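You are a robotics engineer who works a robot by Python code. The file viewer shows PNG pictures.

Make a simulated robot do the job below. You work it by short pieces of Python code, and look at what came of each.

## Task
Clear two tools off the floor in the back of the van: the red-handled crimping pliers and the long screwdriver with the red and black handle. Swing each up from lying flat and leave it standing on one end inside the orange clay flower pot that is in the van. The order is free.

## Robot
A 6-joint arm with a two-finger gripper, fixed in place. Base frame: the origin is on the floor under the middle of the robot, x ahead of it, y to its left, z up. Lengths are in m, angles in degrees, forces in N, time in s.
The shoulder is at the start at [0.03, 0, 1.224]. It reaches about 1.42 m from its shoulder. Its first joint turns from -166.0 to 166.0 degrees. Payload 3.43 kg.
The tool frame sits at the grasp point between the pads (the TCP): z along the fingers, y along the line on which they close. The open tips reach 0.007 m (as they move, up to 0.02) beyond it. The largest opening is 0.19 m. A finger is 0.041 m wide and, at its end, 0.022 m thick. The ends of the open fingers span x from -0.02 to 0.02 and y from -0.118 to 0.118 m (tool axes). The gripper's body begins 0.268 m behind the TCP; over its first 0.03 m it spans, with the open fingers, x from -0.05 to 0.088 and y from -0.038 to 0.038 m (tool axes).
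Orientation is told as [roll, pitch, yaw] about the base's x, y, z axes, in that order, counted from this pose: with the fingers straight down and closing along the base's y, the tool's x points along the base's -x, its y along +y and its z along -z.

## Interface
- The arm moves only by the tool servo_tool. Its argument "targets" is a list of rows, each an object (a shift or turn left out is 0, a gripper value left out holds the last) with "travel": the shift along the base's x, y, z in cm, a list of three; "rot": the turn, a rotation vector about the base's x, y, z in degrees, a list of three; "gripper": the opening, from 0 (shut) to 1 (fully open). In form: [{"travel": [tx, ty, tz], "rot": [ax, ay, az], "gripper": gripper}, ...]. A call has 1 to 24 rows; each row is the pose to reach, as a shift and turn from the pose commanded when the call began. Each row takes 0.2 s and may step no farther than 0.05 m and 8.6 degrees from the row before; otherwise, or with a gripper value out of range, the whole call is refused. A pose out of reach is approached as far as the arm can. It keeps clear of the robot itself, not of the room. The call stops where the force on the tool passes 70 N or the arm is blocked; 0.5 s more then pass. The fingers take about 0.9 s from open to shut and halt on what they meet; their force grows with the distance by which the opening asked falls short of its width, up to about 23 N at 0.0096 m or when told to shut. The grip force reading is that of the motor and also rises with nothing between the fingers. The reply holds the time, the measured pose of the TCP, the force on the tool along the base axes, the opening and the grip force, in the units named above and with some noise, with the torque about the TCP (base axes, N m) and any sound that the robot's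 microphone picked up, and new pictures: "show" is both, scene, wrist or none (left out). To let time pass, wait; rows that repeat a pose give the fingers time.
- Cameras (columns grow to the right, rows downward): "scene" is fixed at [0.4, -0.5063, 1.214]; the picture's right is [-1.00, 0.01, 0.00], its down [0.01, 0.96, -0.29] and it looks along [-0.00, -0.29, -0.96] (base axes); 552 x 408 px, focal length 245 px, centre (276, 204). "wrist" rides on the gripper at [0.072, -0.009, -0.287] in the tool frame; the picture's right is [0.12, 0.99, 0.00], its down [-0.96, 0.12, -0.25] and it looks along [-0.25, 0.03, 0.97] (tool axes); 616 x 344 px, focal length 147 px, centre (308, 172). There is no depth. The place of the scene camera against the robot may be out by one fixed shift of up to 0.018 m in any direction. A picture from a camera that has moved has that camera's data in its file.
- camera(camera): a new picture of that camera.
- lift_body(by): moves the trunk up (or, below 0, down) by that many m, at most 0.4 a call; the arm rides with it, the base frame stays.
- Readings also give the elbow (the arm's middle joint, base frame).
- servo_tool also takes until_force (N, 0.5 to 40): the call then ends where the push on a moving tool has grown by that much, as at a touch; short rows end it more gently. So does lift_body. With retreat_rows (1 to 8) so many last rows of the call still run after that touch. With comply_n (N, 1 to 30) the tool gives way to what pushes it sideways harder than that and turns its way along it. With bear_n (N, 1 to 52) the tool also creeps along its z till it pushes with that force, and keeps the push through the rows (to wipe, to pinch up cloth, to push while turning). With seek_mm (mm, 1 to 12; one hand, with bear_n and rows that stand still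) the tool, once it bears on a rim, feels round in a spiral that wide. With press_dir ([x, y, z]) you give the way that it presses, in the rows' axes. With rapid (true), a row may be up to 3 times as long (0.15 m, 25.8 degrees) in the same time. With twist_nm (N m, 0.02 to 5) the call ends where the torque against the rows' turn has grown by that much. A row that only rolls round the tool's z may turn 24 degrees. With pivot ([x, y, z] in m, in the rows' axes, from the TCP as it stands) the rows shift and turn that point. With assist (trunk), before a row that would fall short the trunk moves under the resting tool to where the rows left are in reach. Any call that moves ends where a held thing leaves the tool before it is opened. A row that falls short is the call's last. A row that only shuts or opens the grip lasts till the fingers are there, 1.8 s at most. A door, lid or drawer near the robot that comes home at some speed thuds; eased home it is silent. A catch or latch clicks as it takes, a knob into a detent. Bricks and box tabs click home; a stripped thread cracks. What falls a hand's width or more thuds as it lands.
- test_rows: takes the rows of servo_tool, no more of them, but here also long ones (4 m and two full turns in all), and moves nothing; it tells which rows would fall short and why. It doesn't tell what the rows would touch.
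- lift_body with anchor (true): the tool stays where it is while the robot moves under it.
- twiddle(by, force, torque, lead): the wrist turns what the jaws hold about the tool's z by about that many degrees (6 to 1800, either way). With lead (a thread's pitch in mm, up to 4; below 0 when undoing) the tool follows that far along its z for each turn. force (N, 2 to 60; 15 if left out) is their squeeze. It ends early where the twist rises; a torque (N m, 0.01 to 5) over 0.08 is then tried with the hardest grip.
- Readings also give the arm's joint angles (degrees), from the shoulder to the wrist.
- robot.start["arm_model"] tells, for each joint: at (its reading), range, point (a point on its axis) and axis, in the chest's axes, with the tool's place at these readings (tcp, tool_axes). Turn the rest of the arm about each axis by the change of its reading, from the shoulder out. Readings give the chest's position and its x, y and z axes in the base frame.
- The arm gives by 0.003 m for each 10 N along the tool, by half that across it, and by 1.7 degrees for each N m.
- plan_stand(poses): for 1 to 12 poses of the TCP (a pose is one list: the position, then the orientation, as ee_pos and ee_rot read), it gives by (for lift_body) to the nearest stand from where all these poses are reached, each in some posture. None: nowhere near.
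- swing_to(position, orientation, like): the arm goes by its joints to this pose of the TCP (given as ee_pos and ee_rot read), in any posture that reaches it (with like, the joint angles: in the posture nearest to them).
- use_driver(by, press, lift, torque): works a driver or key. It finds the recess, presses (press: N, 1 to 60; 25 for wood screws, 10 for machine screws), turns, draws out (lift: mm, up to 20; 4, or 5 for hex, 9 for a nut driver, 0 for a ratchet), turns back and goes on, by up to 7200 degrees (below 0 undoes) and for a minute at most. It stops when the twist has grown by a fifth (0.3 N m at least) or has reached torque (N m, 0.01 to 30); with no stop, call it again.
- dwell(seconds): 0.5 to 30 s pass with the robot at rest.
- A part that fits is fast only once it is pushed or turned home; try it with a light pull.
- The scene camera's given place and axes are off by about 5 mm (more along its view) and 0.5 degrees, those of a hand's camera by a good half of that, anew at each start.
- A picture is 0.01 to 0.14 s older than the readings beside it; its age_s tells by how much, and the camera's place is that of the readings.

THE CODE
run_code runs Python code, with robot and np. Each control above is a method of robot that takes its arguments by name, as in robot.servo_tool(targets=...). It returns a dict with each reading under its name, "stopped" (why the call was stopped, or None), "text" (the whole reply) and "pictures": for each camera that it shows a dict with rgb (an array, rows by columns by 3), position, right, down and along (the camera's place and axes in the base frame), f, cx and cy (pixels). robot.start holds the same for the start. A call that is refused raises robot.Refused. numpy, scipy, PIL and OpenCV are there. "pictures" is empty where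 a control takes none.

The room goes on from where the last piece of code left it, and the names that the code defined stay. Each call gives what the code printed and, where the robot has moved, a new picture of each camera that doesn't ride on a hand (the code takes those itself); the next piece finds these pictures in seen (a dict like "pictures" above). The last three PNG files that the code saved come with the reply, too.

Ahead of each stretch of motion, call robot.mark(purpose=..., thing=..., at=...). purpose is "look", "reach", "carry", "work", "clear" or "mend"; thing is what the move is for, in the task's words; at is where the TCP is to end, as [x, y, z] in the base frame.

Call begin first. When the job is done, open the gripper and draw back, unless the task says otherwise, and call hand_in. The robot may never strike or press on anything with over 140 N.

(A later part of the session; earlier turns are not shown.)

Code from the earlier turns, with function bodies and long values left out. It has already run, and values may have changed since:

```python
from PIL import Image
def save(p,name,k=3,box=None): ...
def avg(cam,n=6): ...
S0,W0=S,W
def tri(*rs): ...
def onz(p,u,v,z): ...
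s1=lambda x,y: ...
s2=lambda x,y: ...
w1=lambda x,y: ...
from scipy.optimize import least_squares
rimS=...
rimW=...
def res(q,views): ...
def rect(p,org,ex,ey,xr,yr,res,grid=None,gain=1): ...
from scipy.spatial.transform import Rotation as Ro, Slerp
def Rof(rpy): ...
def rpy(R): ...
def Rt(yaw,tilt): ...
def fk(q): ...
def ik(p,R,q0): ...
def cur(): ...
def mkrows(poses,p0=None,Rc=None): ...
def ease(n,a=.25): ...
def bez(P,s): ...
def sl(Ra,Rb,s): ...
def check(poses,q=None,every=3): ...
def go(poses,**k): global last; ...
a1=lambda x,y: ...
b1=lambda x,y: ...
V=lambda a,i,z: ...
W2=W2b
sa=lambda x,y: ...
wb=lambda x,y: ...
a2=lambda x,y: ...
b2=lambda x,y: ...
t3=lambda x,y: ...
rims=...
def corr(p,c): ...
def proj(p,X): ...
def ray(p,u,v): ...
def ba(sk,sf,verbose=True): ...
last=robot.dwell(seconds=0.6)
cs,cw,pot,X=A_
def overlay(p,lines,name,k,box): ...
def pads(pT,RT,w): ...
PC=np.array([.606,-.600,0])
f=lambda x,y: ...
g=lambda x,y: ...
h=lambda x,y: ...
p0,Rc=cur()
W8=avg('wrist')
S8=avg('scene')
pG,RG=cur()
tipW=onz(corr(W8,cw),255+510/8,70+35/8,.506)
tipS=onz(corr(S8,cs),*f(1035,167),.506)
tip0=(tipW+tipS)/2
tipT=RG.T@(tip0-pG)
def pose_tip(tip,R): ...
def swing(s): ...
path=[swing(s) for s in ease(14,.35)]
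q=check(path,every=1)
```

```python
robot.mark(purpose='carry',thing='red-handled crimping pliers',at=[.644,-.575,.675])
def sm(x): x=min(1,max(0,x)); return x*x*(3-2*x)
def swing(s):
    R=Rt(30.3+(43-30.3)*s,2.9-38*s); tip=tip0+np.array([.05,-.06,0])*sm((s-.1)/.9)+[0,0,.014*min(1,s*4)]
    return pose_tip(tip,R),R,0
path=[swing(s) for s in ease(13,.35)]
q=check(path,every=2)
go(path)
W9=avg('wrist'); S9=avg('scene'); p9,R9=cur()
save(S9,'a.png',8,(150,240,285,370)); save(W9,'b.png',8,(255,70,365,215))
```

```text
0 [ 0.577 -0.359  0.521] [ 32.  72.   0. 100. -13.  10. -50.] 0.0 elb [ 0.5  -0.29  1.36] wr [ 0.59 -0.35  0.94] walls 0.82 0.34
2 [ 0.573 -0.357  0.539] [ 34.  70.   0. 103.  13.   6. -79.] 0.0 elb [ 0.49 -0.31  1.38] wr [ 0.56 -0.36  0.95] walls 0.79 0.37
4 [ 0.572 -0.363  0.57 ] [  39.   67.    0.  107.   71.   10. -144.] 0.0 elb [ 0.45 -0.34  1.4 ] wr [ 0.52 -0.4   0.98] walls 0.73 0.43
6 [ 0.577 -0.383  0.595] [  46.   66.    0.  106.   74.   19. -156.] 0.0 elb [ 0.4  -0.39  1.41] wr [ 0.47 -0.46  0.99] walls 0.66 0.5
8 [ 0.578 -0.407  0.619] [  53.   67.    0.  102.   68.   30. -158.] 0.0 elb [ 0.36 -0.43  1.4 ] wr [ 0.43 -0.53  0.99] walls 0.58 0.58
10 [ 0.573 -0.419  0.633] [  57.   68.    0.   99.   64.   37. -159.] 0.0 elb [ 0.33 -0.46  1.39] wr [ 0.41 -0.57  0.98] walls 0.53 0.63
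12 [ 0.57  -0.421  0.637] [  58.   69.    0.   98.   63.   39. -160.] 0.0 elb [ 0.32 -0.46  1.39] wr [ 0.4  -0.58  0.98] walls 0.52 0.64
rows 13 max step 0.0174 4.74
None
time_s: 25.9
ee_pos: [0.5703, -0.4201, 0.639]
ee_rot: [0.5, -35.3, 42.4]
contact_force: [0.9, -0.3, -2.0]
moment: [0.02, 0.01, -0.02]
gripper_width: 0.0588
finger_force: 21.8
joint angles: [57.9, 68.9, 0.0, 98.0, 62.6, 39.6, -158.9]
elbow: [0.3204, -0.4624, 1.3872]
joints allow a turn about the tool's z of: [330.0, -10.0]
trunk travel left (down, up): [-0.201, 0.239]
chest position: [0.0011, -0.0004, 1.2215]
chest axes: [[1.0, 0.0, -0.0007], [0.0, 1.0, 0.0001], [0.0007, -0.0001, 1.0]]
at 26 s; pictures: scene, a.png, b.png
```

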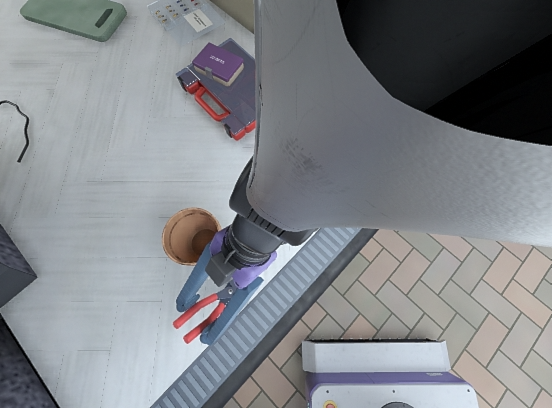

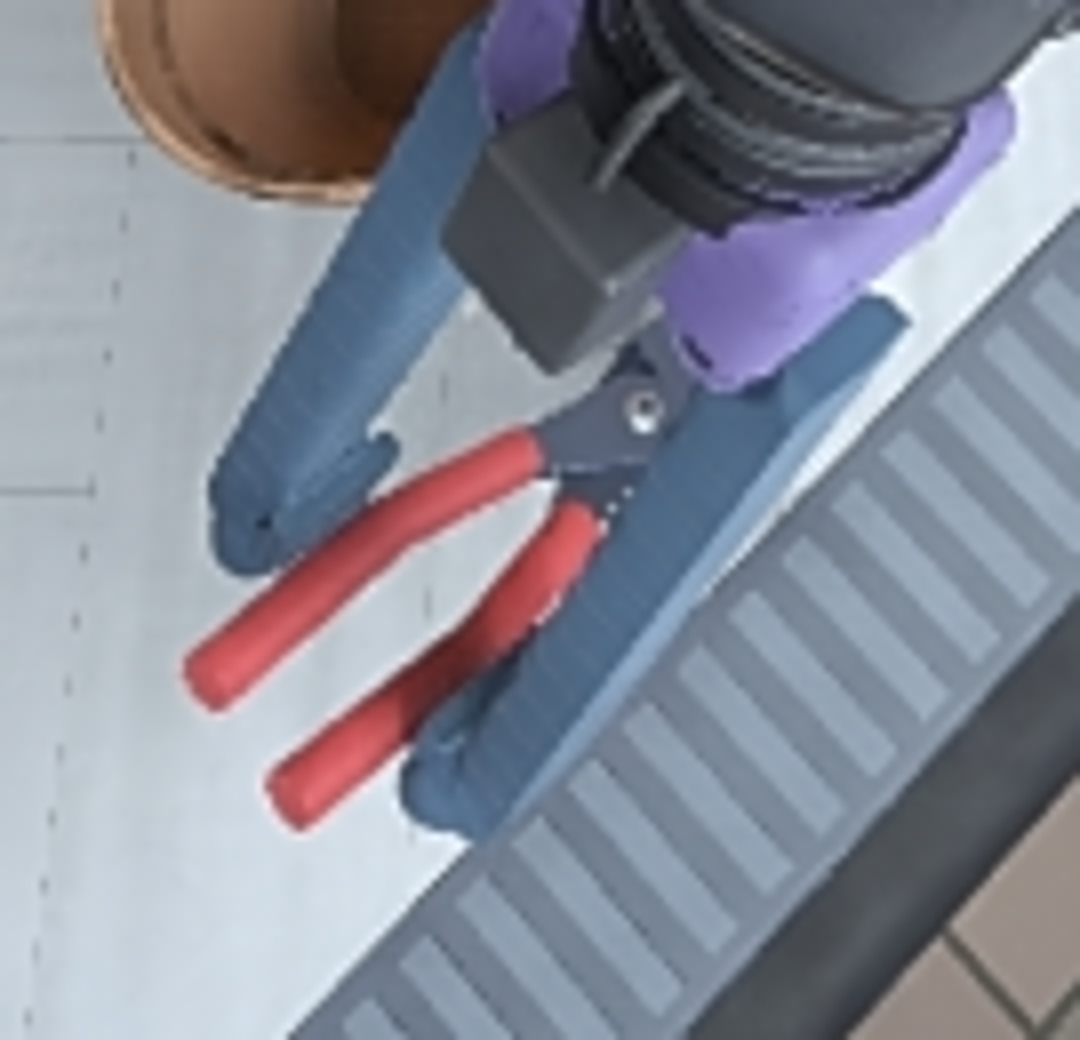

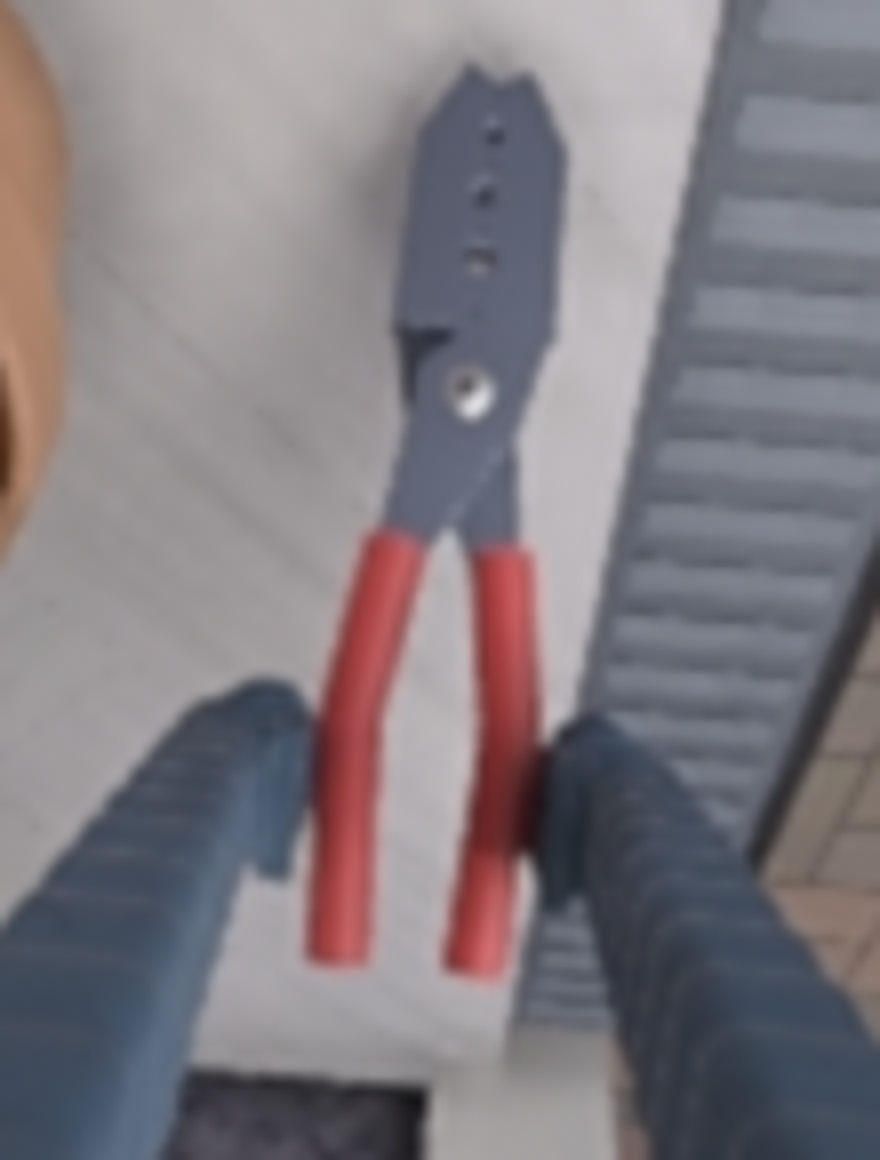

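```python
def in_tool(Wp,pT,RT,uv,c,Lr):
    o,d=ray(corr(Wp,cw),*uv); o=RT.T@(o-pT)-c; d=RT.T@d
    b=o@d; disc=b*b-(o@o-Lr*Lr); return [o+c+d*(-b+sg*np.sqrt(max(disc,0))) for sg in (-1,1)]
c=np.array([0,0,.009]); t8=RG.T@(tipW-pG); Lr=np.linalg.norm(t8-c); print(t8,Lr)
t9=in_tool(W9,p9,R9,(255+501/8,70+68/8),c,Lr)[1]; print(t9,np.degrees(np.arctan2(t9[2]-.009,t9[0])),p9+R9@t9)
rs=[robot.camera(camera='wrist') for _ in range(8)]
print([k for k in rs[0]])
if 'moment' in rs[0]: print(np.mean([r['moment'] for r in rs],0),np.mean([r['contact_force'] for r in rs],0))
```

```text
[ 0.17043274 -0.00233061  0.02185478] 0.1709327224669139
[ 0.16911752 -0.00345767  0.03360293] 8.277226819686907 [ 0.4848612  -0.50240138  0.51382595]
['stopped', 'text', 'taken', 'pictures']
at 26 s; pictures: none, as the robot has not moved
```

```python
tipT=t9.copy(); t0=p9+R9@tipT; phi=35; dP=np.array([np.cos(np.radians(phi)),np.sin(np.radians(phi)),0])
tE=PC+.008*dP+[0,0,.635]
def carry(s):
    R=Rt(42.4+(phi-42.4)*sm((s-.3)/.7),-35.3+(-68+35.3)*min(1,s/.4)**1*(1 if s>=.4 else 1)) if False else Rt(42.4+(phi-42.4)*sm((s-.3)/.7),-35.3-32.7*(1-(1-min(1,s/.5))**2))
    tip=bez([t0,t0+[.012,.012,.0],t0+[.02,.02,.2],[.53,-.52,.70],[tE[0],tE[1],.69],tE],s)
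    return pose_tip(tip,R),R,0
path=[carry(s) for s in ease(20,.25)]
for p,R,_ in path:
    t=p+R@tipT; print(round(np.hypot(*(t-PC)[:2]),3),round(t[2],3),end=' | ')
print(); q=check(path,every=2); rows=mkrows(path); print(robot.test_rows(targets=rows)['text'])
```

```text
0.156 0.514 | 0.155 0.515 | 0.155 0.52 | 0.154 0.532 | 0.153 0.553 | 0.149 0.579 | 0.144 0.605 | 0.136 0.63 | 0.125 0.65 | 0.112 0.666 | 0.096 0.676 | 0.078 0.681 | 0.059 0.682 | 0.04 0.678 | 0.023 0.67 | 0.012 0.66 | 0.008 0.65 | 0.008 0.642 | 0.008 0.637 | 0.008 0.635 | 
0 [ 0.569 -0.421  0.641] [  59.   69.    0.   98.   64.   40. -160.] 0.0 elb [ 0.32 -0.47  1.39] wr [ 0.39 -0.59  0.98] walls 0.51 0.65
2 [ 0.561 -0.428  0.66 ] [  62.   70.    0.   96.   62.   48. -162.] 0.0 elb [ 0.29 -0.49  1.37] wr [ 0.35 -0.62  0.96] walls 0.46 0.7
4 [ 0.547 -0.443  0.708] [  68.   72.    0.   91.   60.   61. -162.] 0.0 elb [ 0.24 -0.52  1.36] wr [ 0.3  -0.67  0.96] walls 0.39 0.77
6 [ 0.538 -0.463  0.771] [  72.   73.    0.   87.   58.   72. -161.] 0.0 elb [ 0.21 -0.53  1.35] wr [ 0.27 -0.71  0.96] walls 0.34 0.82
8 [ 0.544 -0.483  0.819] [  73.   72.    0.   84.   59.   79. -158.] 0.0 elb [ 0.19 -0.53  1.35] wr [ 0.26 -0.74  0.98] walls 0.31 0.85
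10 [ 0.565 -0.505  0.846] [  72.   71.    0.   82.   61.   80. -155.] 0.0 elb [ 0.2  -0.53  1.36] wr [ 0.27 -0.75  1.  ] walls 0.31 0.85
12 [ 0.593 -0.531  0.851] [  71.   72.    0.   78.   63.   80. -151.] 0.0 elb [ 0.21 -0.53  1.36] wr [ 0.29 -0.77  1.01] walls 0.31 0.85
14 [ 0.619 -0.558  0.839] [  70.   75.    0.   73.   64.   80. -148.] 0.0 elb [ 0.22 -0.53  1.33] wr [ 0.31 -0.78  0.99] walls 0.31 0.85
16 [ 0.634 -0.572  0.819] [  70.   77.    0.   69.   65.   80. -147.] 0.0 elb [ 0.22 -0.53  1.31] wr [ 0.32 -0.79  0.97] walls 0.32 0.84
18 [ 0.637 -0.574  0.806] [  70.   79.    0.   67.   66.   80. -146.] 0.0 elb [ 0.23 -0.53  1.29] wr [ 0.32 -0.79  0.96] walls 0.32 0.84
19 [ 0.637 -0.574  0.804] [  70.   79.    0.   67.   66.   80. -146.] 0.0 elb [ 0.23 -0.53  1.29] wr [ 0.32 -0.79  0.96] walls 0.32 0.84
rows 20 max step 0.0343 5.7
every row is in reach
at 26 s; pictures: scene
```

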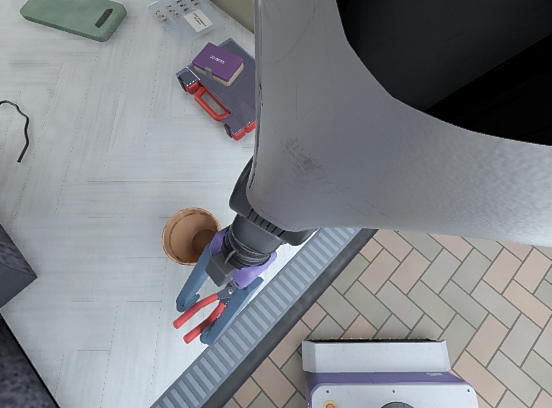

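```python
go(path)
W10=avg('wrist'); S10=avg('scene'); p10,R10=cur()
t=np.linspace(0,2*np.pi,60); circ=lambda r,z:np.c_[PC[0]+r*np.cos(t),PC[1]+r*np.sin(t),z+0*t]
L=[circ(.0702,.622),[p10+R10@tipT,p10+R10@c]]
overlay(corr(S10,cs),L,'a.png',6,(70,170,270,330)); overlay(corr(W10,cw),L,'b.png',6,(245,10,395,215))
```

```text
rows 20 max step 0.0343 5.7
None
time_s: 30.1
ee_pos: [0.6374, -0.5747, 0.8028]
ee_rot: [-1.1, -68.0, 35.9]
contact_force: [-0.5, -0.4, -3.1]
moment: [0.01, 0.02, 0.0]
gripper_width: 0.0578
finger_force: 20.1
joint angles: [69.9, 78.7, 0.0, 67.3, 65.8, 79.7, -147.1]
elbow: [0.223, -0.5299, 1.2933]
joints allow a turn about the tool's z of: [320.0, -20.0]
trunk travel left (down, up): [-0.201, 0.239]
chest position: [0.0011, -0.0005, 1.2215]
chest axes: [[1.0, 0.0, -0.0007], [0.0, 1.0, 0.0002], [0.0007, -0.0002, 1.0]]
at 30 s; pictures: scene, a.png, b.png
```

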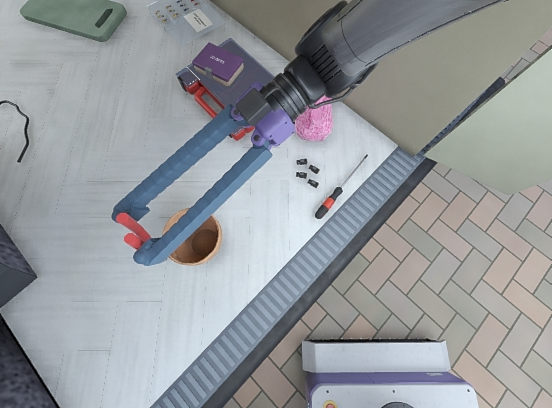

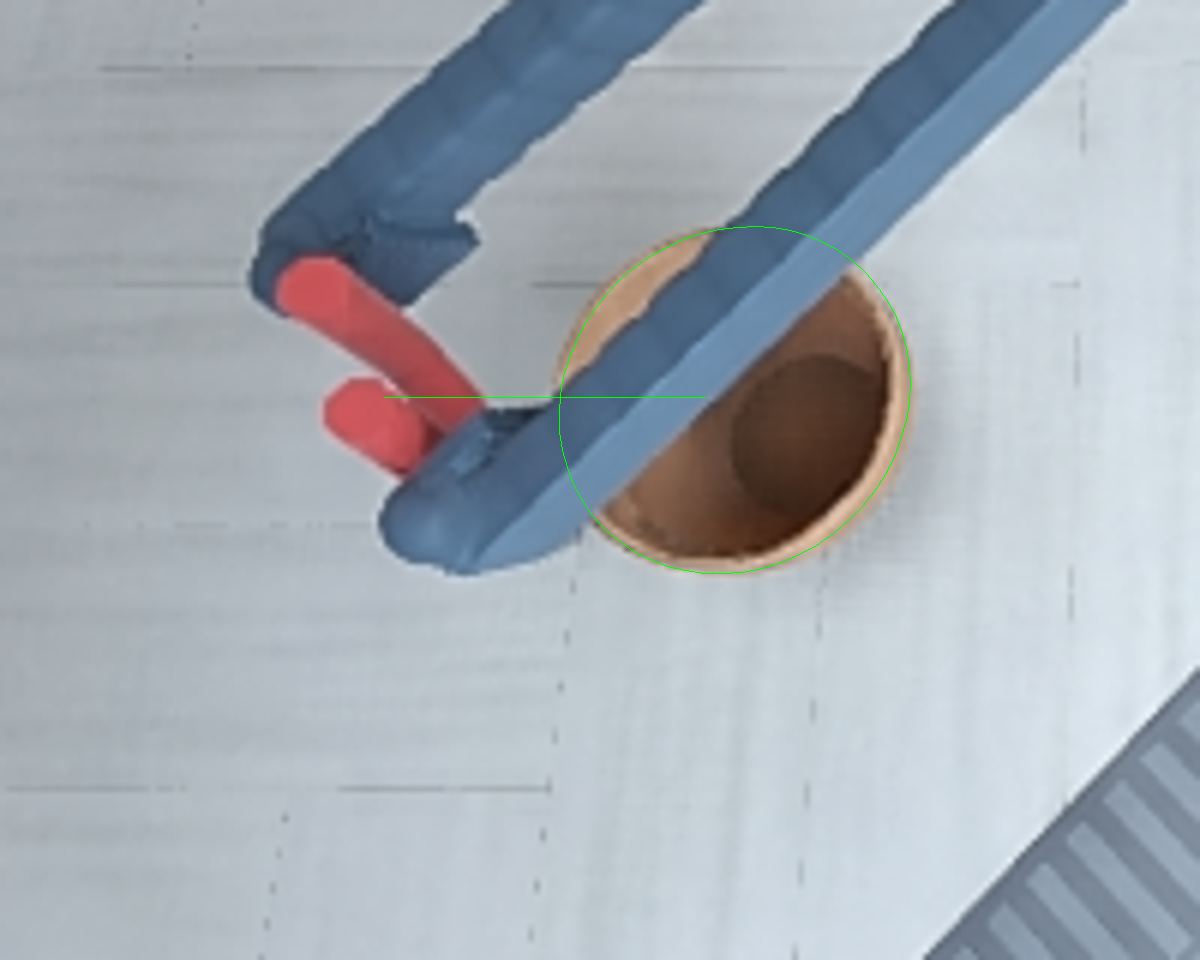

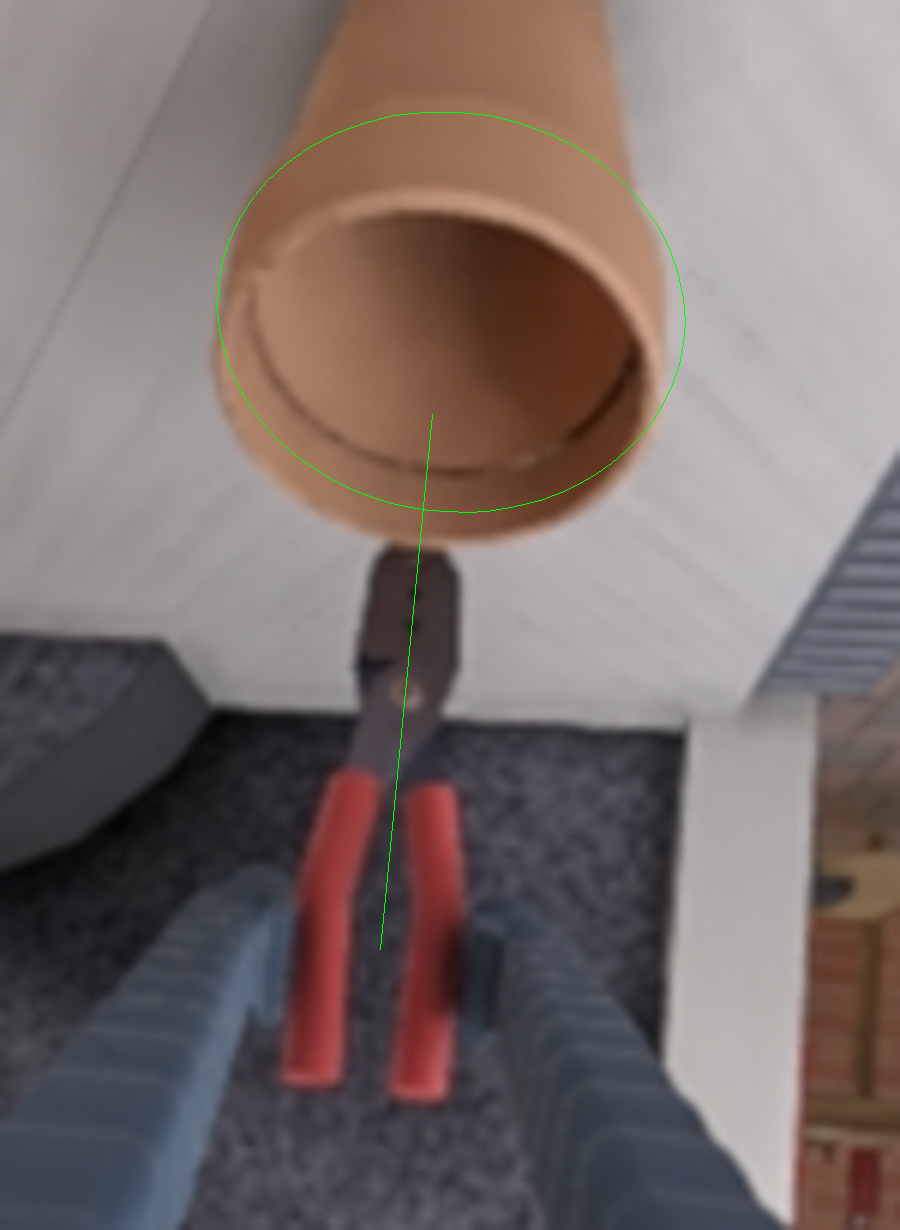

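```python
W11=avg('wrist'); S11=avg('scene')
print({k:v for k,v in W11.items() if k!='rgb'}); print(p10+R10@[.072,-.009,-.287], R10@[-.25,.03,.97])
L=[circ(.0702,.622),circ(.045,.494),[p10+R10@tipT,p10+R10@c],[V(.513,.68,.494),V(.513,1.1,.494)],[V(.435,.643,.5),V(-.2,.643,.5)]]
overlay(corr(W11,cw),L,'b.png',3,(0,0,616,344)); overlay(corr(S11,cs),L,'a.png',6,(70,170,270,330))
```

```text
{'position': array([ 0.4016, -0.7492,  0.843 ]), 'right': array([-0.6058,  0.7869, -0.1182]), 'down': array([0.0364, 0.1757, 0.9838]), 'along': array([ 0.7948,  0.5917, -0.1351]), 'f': 146.9, 'cx': 308.0, 'cy': 172.0, 'age_s': 0.035}
[ 0.40195393 -0.74944132  0.84359977] [ 0.79801705  0.59170796 -0.13172121]
at 30 s; pictures: b.png, a.png
```

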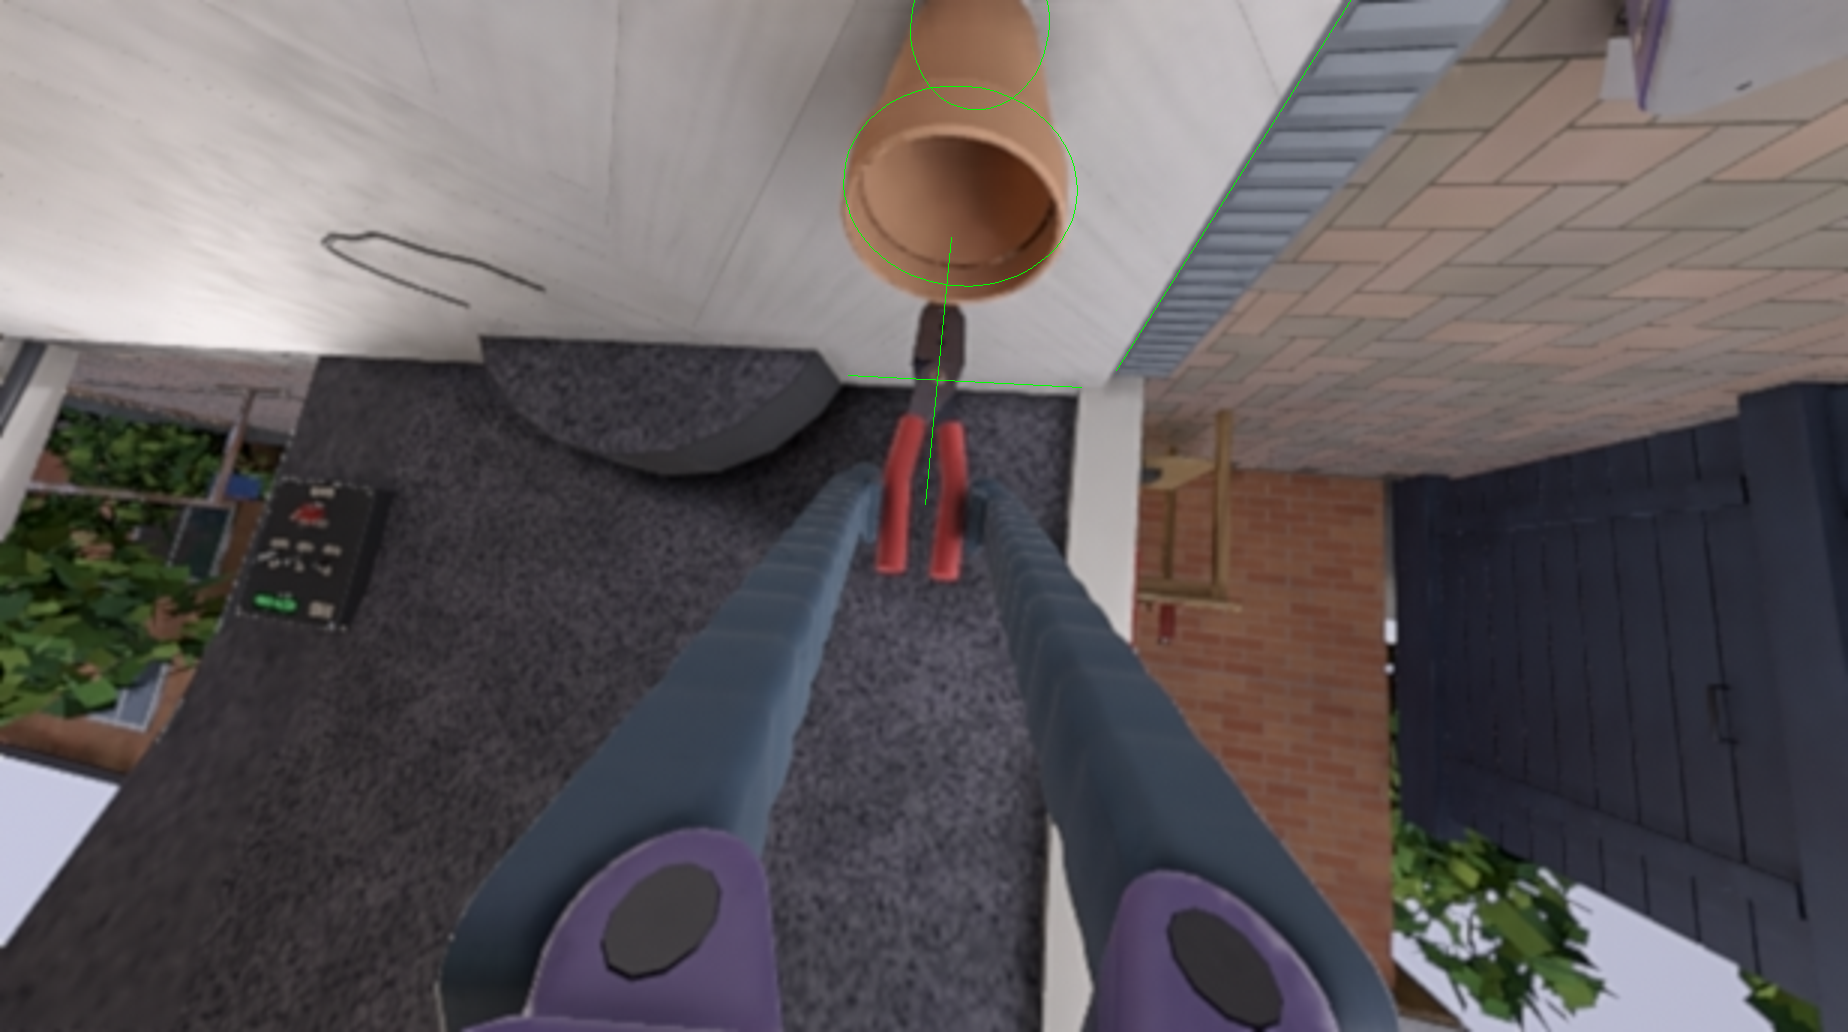

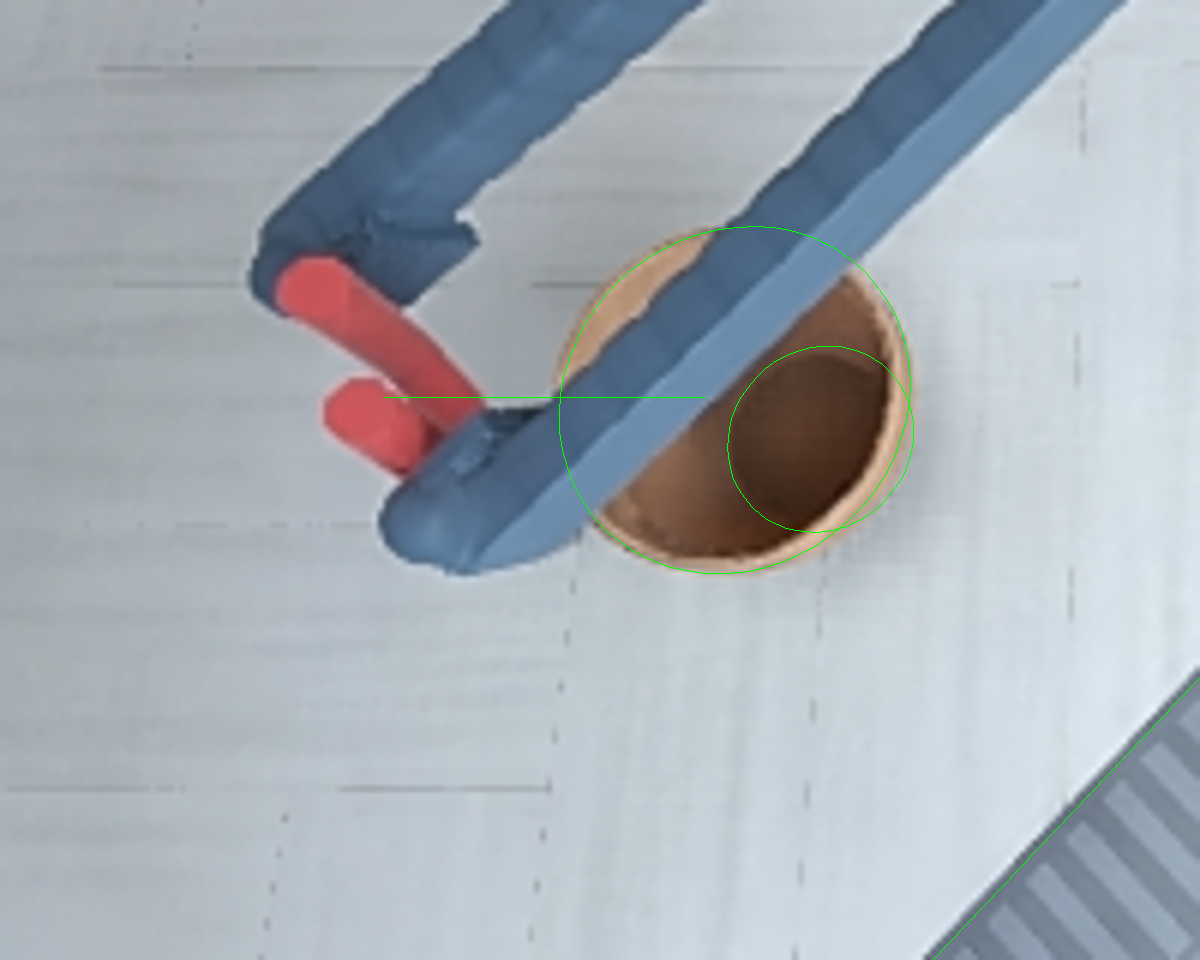

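```python
save(W11,'a.png',10,(272,25,368,125)); save(W11,'b.png',12,(275,90,345,200))
Wc=corr(W11,cw); Sc=corr(S11,cs)
u=lambda x,y:(245+x/6,10+y/6); v=lambda x,y:(70+x/6,170+y/6)
print('hL',tri(ray(Wc,*u(310,1080)),ray(Sc,*v(310,287))),'hR',tri(ray(Wc,*u(418,1096)),ray(Sc,*v(357,410))))
rim11=[u(*p) for p in [(212,365),(232,290),(290,230),(370,194),(440,188),(520,205),(590,250),(645,320),(664,385),(640,465),(570,525),(470,546),(400,542),(320,510),(245,445)]]
for z in (.622,.63,.64,.65):
    o=least_squares(lambda q:res([q[0],q[1],z,q[2]],[(Wc,rim11)]),[.6,-.6,.07]); print(z,o.x.round(4),np.abs(o.fun).max())
d=np.abs(S11['rgb']-S8['rgb']).max(2); Image.fromarray(np.clip(d*4,0,255).astype(np.uint8)).crop((150,190,240,280)).resize((900,900)).save('c.png')
```

```text
hL (array([ 0.64210807, -0.59172775,  0.84510522]), [0.0008737645634636541, 0.0008737645634635698]) hR (array([ 0.62515261, -0.56048038,  0.84578508]), [0.0015817822822575527, 0.0015817822822574792])
0.622 [ 0.6231 -0.589   0.0725] 0.0019089049443554301
0.63 [ 0.6155 -0.5945  0.0699] 0.0018409697097224037
0.64 [ 0.6059 -0.6015  0.0667] 0.0017560506653144237
0.65 [ 0.5964 -0.6084  0.0635] 0.0016711316483890432
at 30 s; pictures: a.png, b.png, c.png
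```

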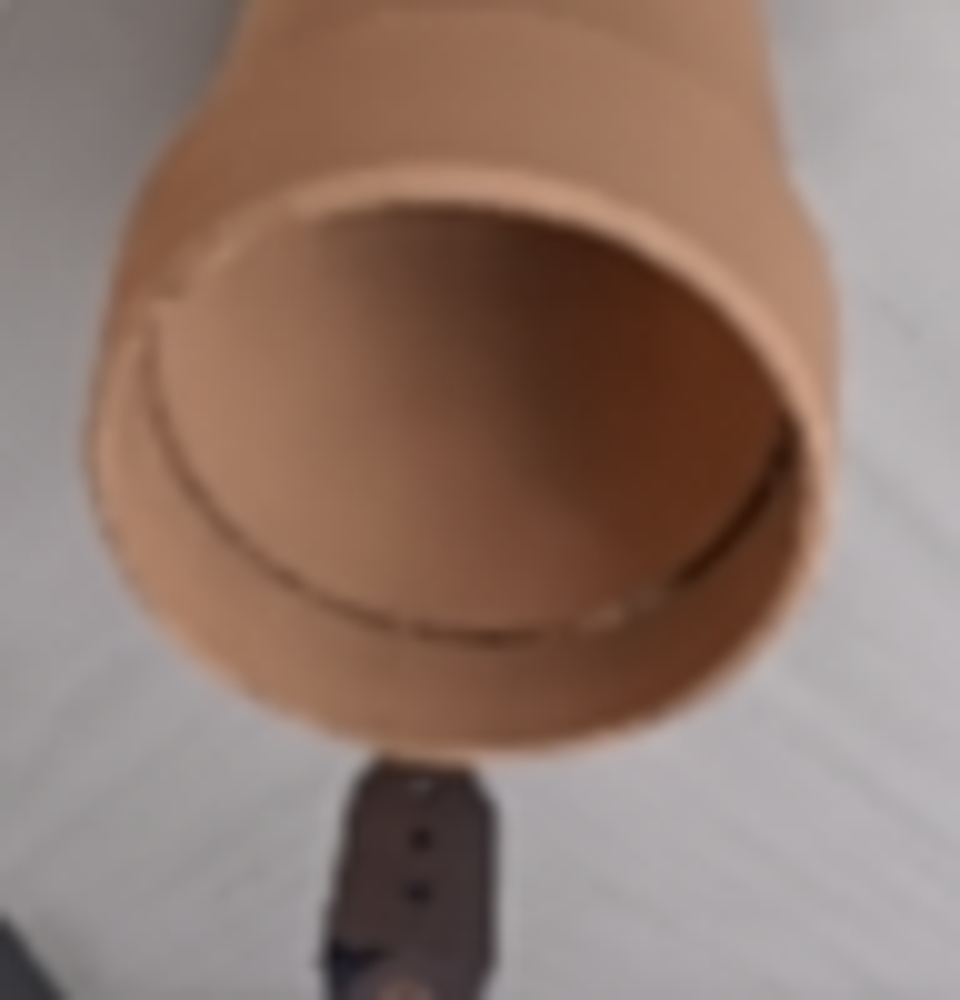

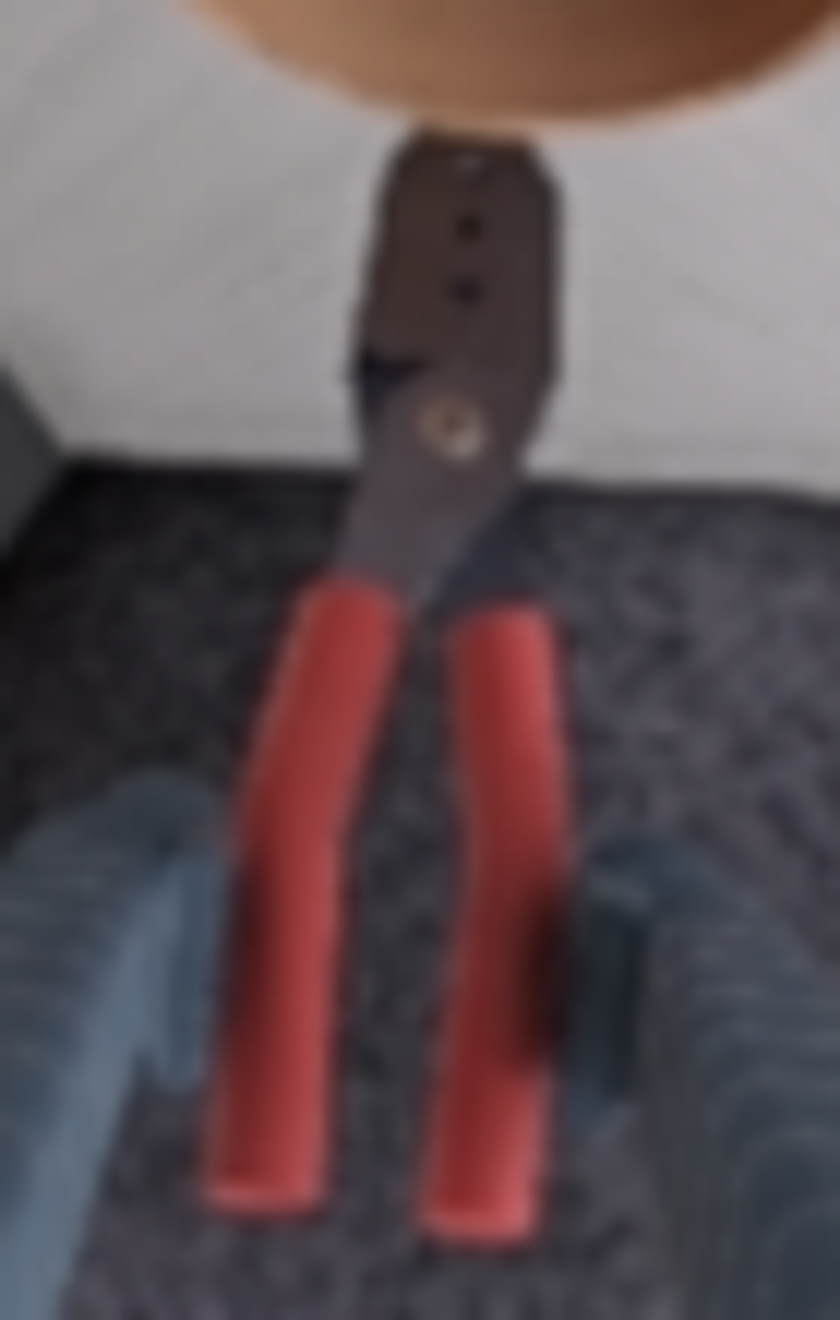

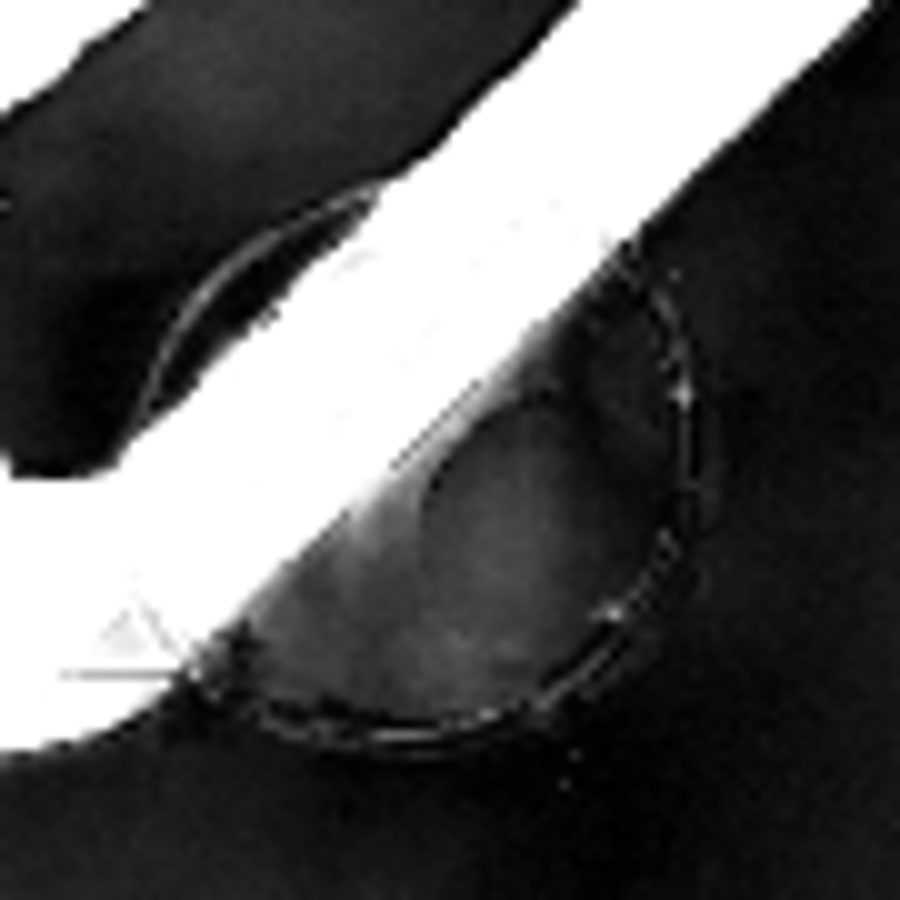

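```python
bb=lambda x,y:(275+x/12,90+y/12)
mod={'h1':(.016,0,-.003),'h2':(.030,0,-.003),'h3':(.044,0,-.003),'pv':(.074,0,-.005),'rL':(.111,-.0125,-.003),'rR':(.111,.0125,-.003),'eL':(.219,-.018,0),'eR':(.219,.018,0),'tip':(0,0,0)}
def plier_pts(x,names):
    Rm=Ro.from_euler('yzx',[-x[3],x[4],x[5]],degrees=True).as_matrix()
    return np.array([x[:3]+Rm@np.array([.17-mod[n][0],mod[n][1],mod[n][2]]) for n in names])
def fitpl(pT,RT,ob,a0=30):
    def f(x):
        r=[]
        for cam,dd in ob: r+=list(((proj(cam,pT+plier_pts(x,list(dd))@RT.T)-np.array(list(dd.values())))/.5).ravel())
        return r+[x[4]/3,x[5]/5,(x[2]-.009)/.004]
    o=least_squares(f,[0,0,.009,a0,0,0],x_scale=[.01,.01,.01,1,1,1]); tp=plier_pts(o.x,['tip'])[0]
    print('fit',o.x.round(4),'rms',round(np.std(o.fun),2),'tipT',tp.round(4),'tipW',(pT+RT@tp).round(4),'x',round((pT+RT@tp-PC)@dP,4)); return o.x,tp
ow={'h1':bb(470,163),'h2':bb(468,226),'h3':bb(464,290),'pv':bb(452,425),'rL':bb(354,586),'rR':bb(502,608),'eL':bb(265,1200),'eR':bb(477,1228)}
for cc in (cw,cw*0):
    xs,tp=fitpl(p10,R10,[(corr(W11,cc),ow),(Sc,{'eL':v(310,287),'eR':v(357,410)})])
    k8=lambda x,y:(255+x/8,70+y/8)
    fitpl(p9,R9,[(corr(W9,cc),{'tip':k8(501,68),'h1':k8(491,130),'h2':k8(484,192),'h3':k8(479,260),'pv':k8(469,393),'rL':k8(397,535),'rR':k8(503,547),'eL':k8(338,965),'eR':k8(473,975)})],10)
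    fitpl(pG,RG,[(corr(W8,cc),{'tip':k8(510,35),'h1':k8(499,110),'h2':k8(491,175),'h3':k8(484,243),'pv':k8(473,383),'rL':k8(397,535),'rR':k8(505,548),'eL':k8(338,963),'eR':k8(473,972)})],10)
    for z in (.62,.63,.64):
        for nm,cam,pp in (('S',Sc,rimS),('W0',corr(W0,cc),rimW),('W2',corr(W2,cc),rims['W2']),('W11',corr(W11,cc),rim11)):
            o=least_squares(lambda q:res([q[0],q[1],z,q[2]],[(cam,pp)]),[.6,-.6,.07]); print(z,nm,o.x.round(4),end='; ')
        print()
```

```text
fit [3.70000e-03 1.00000e-04 6.90000e-03 3.23812e+01 2.28650e+00 5.49020e+00] rms 0.85 tipT [ 0.1472 -0.0029  0.0981] tipW [ 0.6692 -0.5576  0.6296] x 0.0761
fit [ 5.0000e-04 -1.9000e-03  1.1300e-02  7.2250e+00 -5.8150e-01  1.3562e+00] rms 0.65 tipT [ 0.1691 -0.0041  0.0326] tipW [ 0.4849 -0.5032  0.5146] x -0.0437
fit [-1.6000e-03 -1.6000e-03  7.9000e-03  2.7218e+00 -4.2980e-01  1.6088e+00] rms 0.44 tipT [ 0.1682 -0.0031  0.0159] tipW [ 0.4329 -0.4475  0.5118] x -0.0543
0.62 S [ 0.607  -0.5998  0.0716]; 0.62 W0 [ 0.6106 -0.6006  0.0703]; 0.62 W2 [ 0.607  -0.6023  0.0707]; 0.62 W11 [ 0.625  -0.5876  0.0731]; 
0.63 S [ 0.6036 -0.5981  0.0704]; 0.63 W0 [ 0.5952 -0.6026  0.0687]; 0.63 W2 [ 0.6087 -0.5914  0.067 ]; 0.63 W11 [ 0.6155 -0.5945  0.0699]; 
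0.64 S [ 0.6002 -0.5965  0.0692]; 0.64 W0 [ 0.5798 -0.6045  0.0671]; 0.64 W2 [ 0.6103 -0.5805  0.0633]; 0.64 W11 [ 0.6059 -0.6015  0.0667]; 
fit [ 7.90000e-03 -1.00000e-04  7.60000e-03  2.96943e+01  2.27580e+00
  5.16160e+00] rms 0.77 tipT [ 0.1555 -0.0019  0.092 ] tipW [ 0.6614 -0.5618  0.6242] x 0.0673
fit [ 7.1000e-03 -1.1000e-03  6.4000e-03  6.7336e+00 -6.9970e-01  1.2977e+00] rms 0.65 tipT [ 0.1759 -0.0036  0.0263] tipW [ 0.4778 -0.5091  0.5159] x -0.0529
fit [ 5.1000e-03 -8.0000e-04  2.8000e-03  2.3369e+00 -5.4560e-01  1.5474e+00] rms 0.57 tipT [ 0.175  -0.0026  0.0097] tipW [ 0.4271 -0.4504  0.5184] x -0.0607
0.62 S [ 0.607  -0.5998  0.0716]; 0.62 W0 [ 0.612  -0.5976  0.0712]; 0.62 W2 [ 0.6045 -0.612   0.0739]; 0.62 W11 [ 0.6142 -0.5948  0.0718]; 
0.63 S [ 0.6036 -0.5981  0.0704]; 0.63 W0 [ 0.5967 -0.5996  0.0696]; 0.63 W2 [ 0.6061 -0.6011  0.0702]; 0.63 W11 [ 0.6047 -0.6018  0.0686]; 
0.64 S [ 0.6002 -0.5965  0.0692]; 0.64 W0 [ 0.5813 -0.6016  0.0679]; 0.64 W2 [ 0.6078 -0.5902  0.0665]; 0.64 W11 [ 0.5951 -0.6087  0.0653];
at 30 s; pictures: none, as the robot has not moved
```

```python
cw=cw*.2; PC=np.array([.605,-.600,0])
xs,tipT=fitpl(p10,R10,[(corr(W11,cw),ow),(Sc,{'eL':v(310,287),'eR':v(357,410)})])
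robot.mark(purpose='mend',thing='red-handled crimping pliers',at=[.62,-.59,.78])
p0,Rc=cur(); t0=p0+Rc@tipT; RE=Rt(35,-54); tE=PC+.008*dP+[0,0,.605]
def st(s):
    R=sl(Rc,RE,sm((s-.1)/.8)); tip=bez([t0,t0+[0,0,.045],[tE[0],tE[1],.675],tE],s); return pose_tip(tip,R),R,0
path=[st(s) for s in ease(11,.3)]
for p,R,_ in path:
    t_=p+R@tipT; print(round((t_-PC)@dP,3),round(t_[2],3),end=' | ')
print(); check(path,every=5)
go(path)
W12=avg('wrist'); S12=avg('scene'); p12,R12=cur()
L=[circ(.070,.628),[p12+R12@tipT,p12+R12@c]]
overlay(corr(S12,cs),L,'a.png',7,(90,180,250,290)); overlay(corr(W12,cw),L,'b.png',8,(260,60,370,205))
```

```text
fit [ 7.10000e-03 -1.00000e-04  7.40000e-03  3.02412e+01  2.27390e+00
  5.22530e+00] rms 0.71 tipT [ 0.1538 -0.0021  0.0932] tipW [ 0.663  -0.561   0.6253] x 0.0699
0.07 0.628 | 0.069 0.635 | 0.065 0.645 | 0.056 0.654 | 0.045 0.658 | 0.033 0.657 | 0.022 0.649 | 0.013 0.635 | 0.009 0.62 | 0.008 0.609 | 0.008 0.605 | 
0 [ 0.637 -0.575  0.805] [  70.   79.    0.   67.   66.   80. -147.] 0.0 elb [ 0.23 -0.53  1.29] wr [ 0.32 -0.79  0.96] walls 0.32 0.84
5 [ 0.629 -0.58   0.837] [  69.   71.    0.   73.   61.   73. -143.] 0.0 elb [ 0.23 -0.51  1.37] wr [ 0.34 -0.78  1.05] walls 0.33 0.83
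10 [ 0.623 -0.585  0.784] [  68.   72.    0.   73.   58.   68. -143.] 0.0 elb [ 0.24 -0.51  1.35] wr [ 0.35 -0.78  1.03] walls 0.35 0.81
rows 11 max step 0.0156 3.38
None
time_s: 32.8
ee_pos: [0.622, -0.5839, 0.7858]
ee_rot: [0.4, -54.1, 34.5]
contact_force: [0.2, -0.6, -2.7]
moment: [0.0, 0.04, 0.0]
gripper_width: 0.0578
finger_force: 20.1
joint angles: [67.8, 72.0, 0.0, 73.2, 58.6, 67.7, -142.7]
elbow: [0.2416, -0.5143, 1.3559]
joints allow a turn about the tool's z of: [310.0, -30.0]
trunk travel left (down, up): [-0.201, 0.239]
chest position: [0.0011, -0.0004, 1.2215]
chest axes: [[1.0, 0.0, -0.0007], [0.0, 1.0, 0.0001], [0.0007, -0.0001, 1.0]]
at 33 s; pictures: scene, a.png, b.png
```

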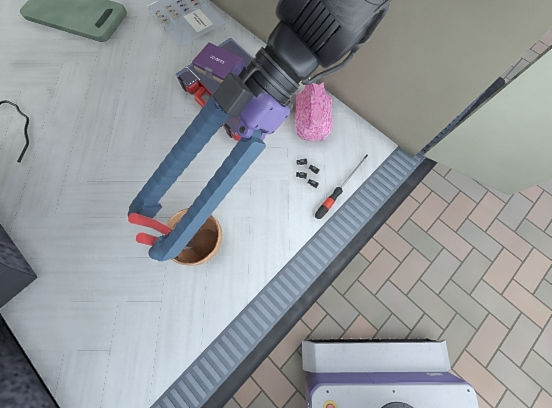

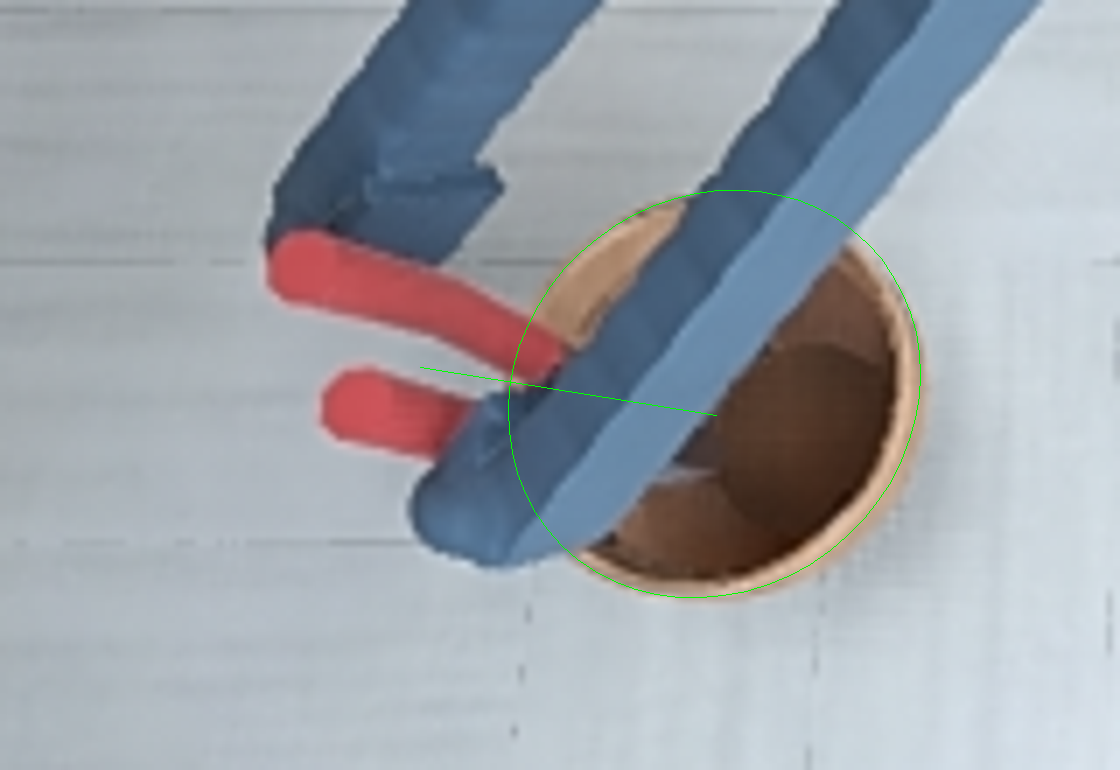

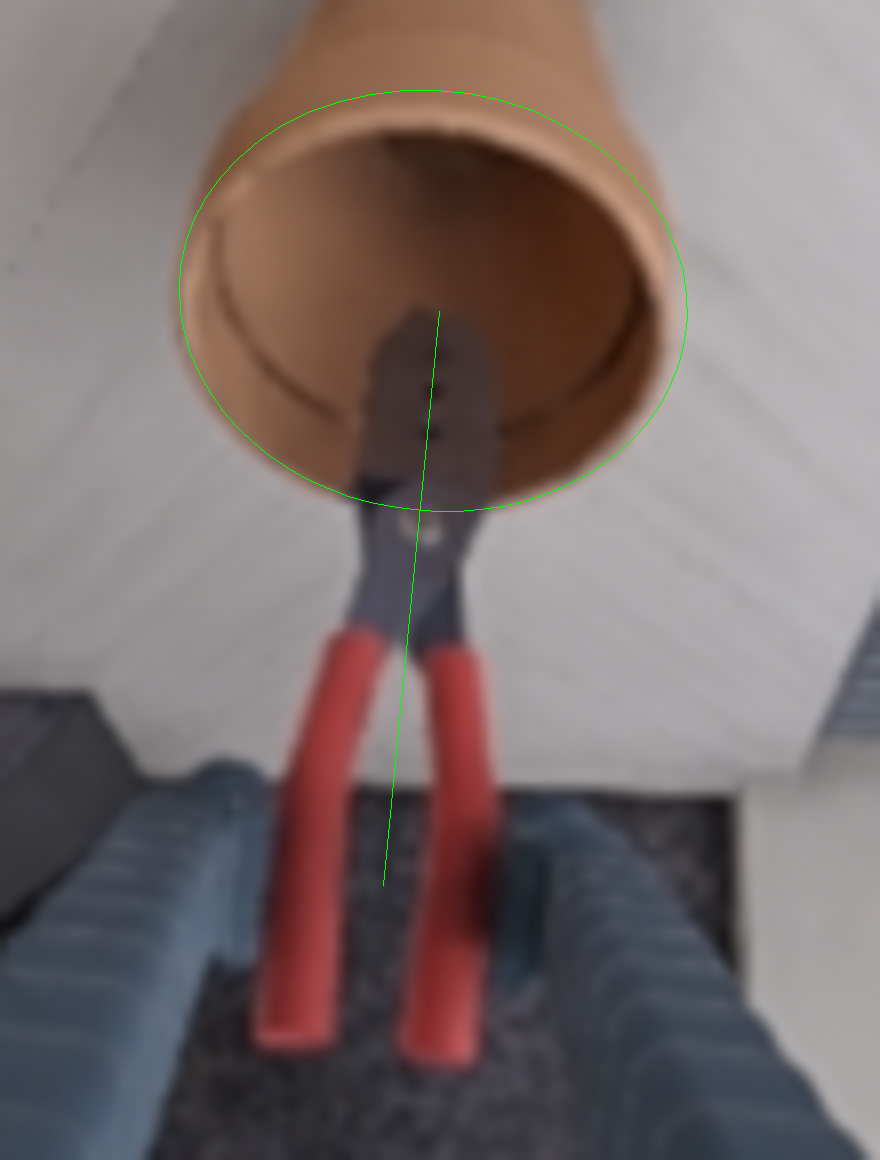

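```python
p0,Rc=cur(); t0=p0+Rc@tipT; RE=Rt(35,-47); tE=PC+.018*dP+[0,0,.518]
robot.mark(purpose='carry',thing='red-handled crimping pliers',at=pose_tip(tE-[0,0,.016],RE).tolist())
path=[(pose_tip(t0+(tE-t0)*s,sl(Rc,RE,s)),sl(Rc,RE,s),0) for s in ease(7,.3)]
go(path); pe=path[-1][0]
if not last['stopped']:
    go([(pe-[0,0,d],RE,0) for d in np.arange(.002,.0301,.002)],until_force=2.5)
W13=avg('wrist'); S13=avg('scene'); p13,R13=cur(); print(p13+R13@tipT)
L=[[p13+R13@tipT,p13+R13@c]]
overlay(corr(S13,cs),L,'a.png',9,(120,185,245,290)); overlay(corr(W13,cw),L,'b.png',8,(255,75,370,205))
```

```text
rows 7 max step 0.0198 1.45
None
time_s: 34.7
ee_pos: [0.649, -0.5658, 0.6941]
ee_rot: [-0.2, -47.0, 35.2]
contact_force: [0.3, 0.0, -3.6]
moment: [0.02, 0.03, 0.02]
gripper_width: 0.0578
finger_force: 19.5
joint angles: [63.5, 75.8, 0.0, 72.6, 58.3, 58.3, -142.6]
elbow: [0.2803, -0.5029, 1.3186]
joints allow a turn about the tool's z of: [310.0, -30.0]
trunk travel left (down, up): [-0.201, 0.239]
chest position: [0.0012, -0.0004, 1.2215]
chest axes: [[1.0, 0.0, -0.0007], [0.0, 1.0, 0.0001], [0.0007, -0.0001, 1.0]]
rows 15 max step 0.0023 0.15
stopped in row 5: the force on the tool changed by as much as was asked; the commanded pose now lies on the row's line, as far along as the tool got
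time_s: 36.1
ee_pos: [0.6476, -0.5699, 0.6864]
ee_rot: [0.2, -46.7, 34.8]
contact_force: [0.5, 0.1, -1.1]
moment: [-0.04, -0.02, 0.02]
gripper_width: 0.0578
finger_force: 20.2
joint angles: [63.5, 76.3, 0.0, 71.8, 57.7, 58.4, -142.0]
elbow: [0.2837, -0.5059, 1.3168]
joints allow a turn about the tool's z of: [310.0, -30.0]
trunk travel left (down, up): [-0.201, 0.239]
chest position: [0.0012, -0.0005, 1.2215]
chest axes: [[1.0, 0.0, -0.0008], [0.0, 1.0, 0.0003], [0.0008, -0.0003, 1.0]]
stopped in row 5: the force on the tool changed by as much as was asked; the commanded pose now lies on the row's line, as far along as the tool got
[ 0.61769889 -0.592837    0.51048645]
at 36 s; pictures: scene, a.png, b.png
```

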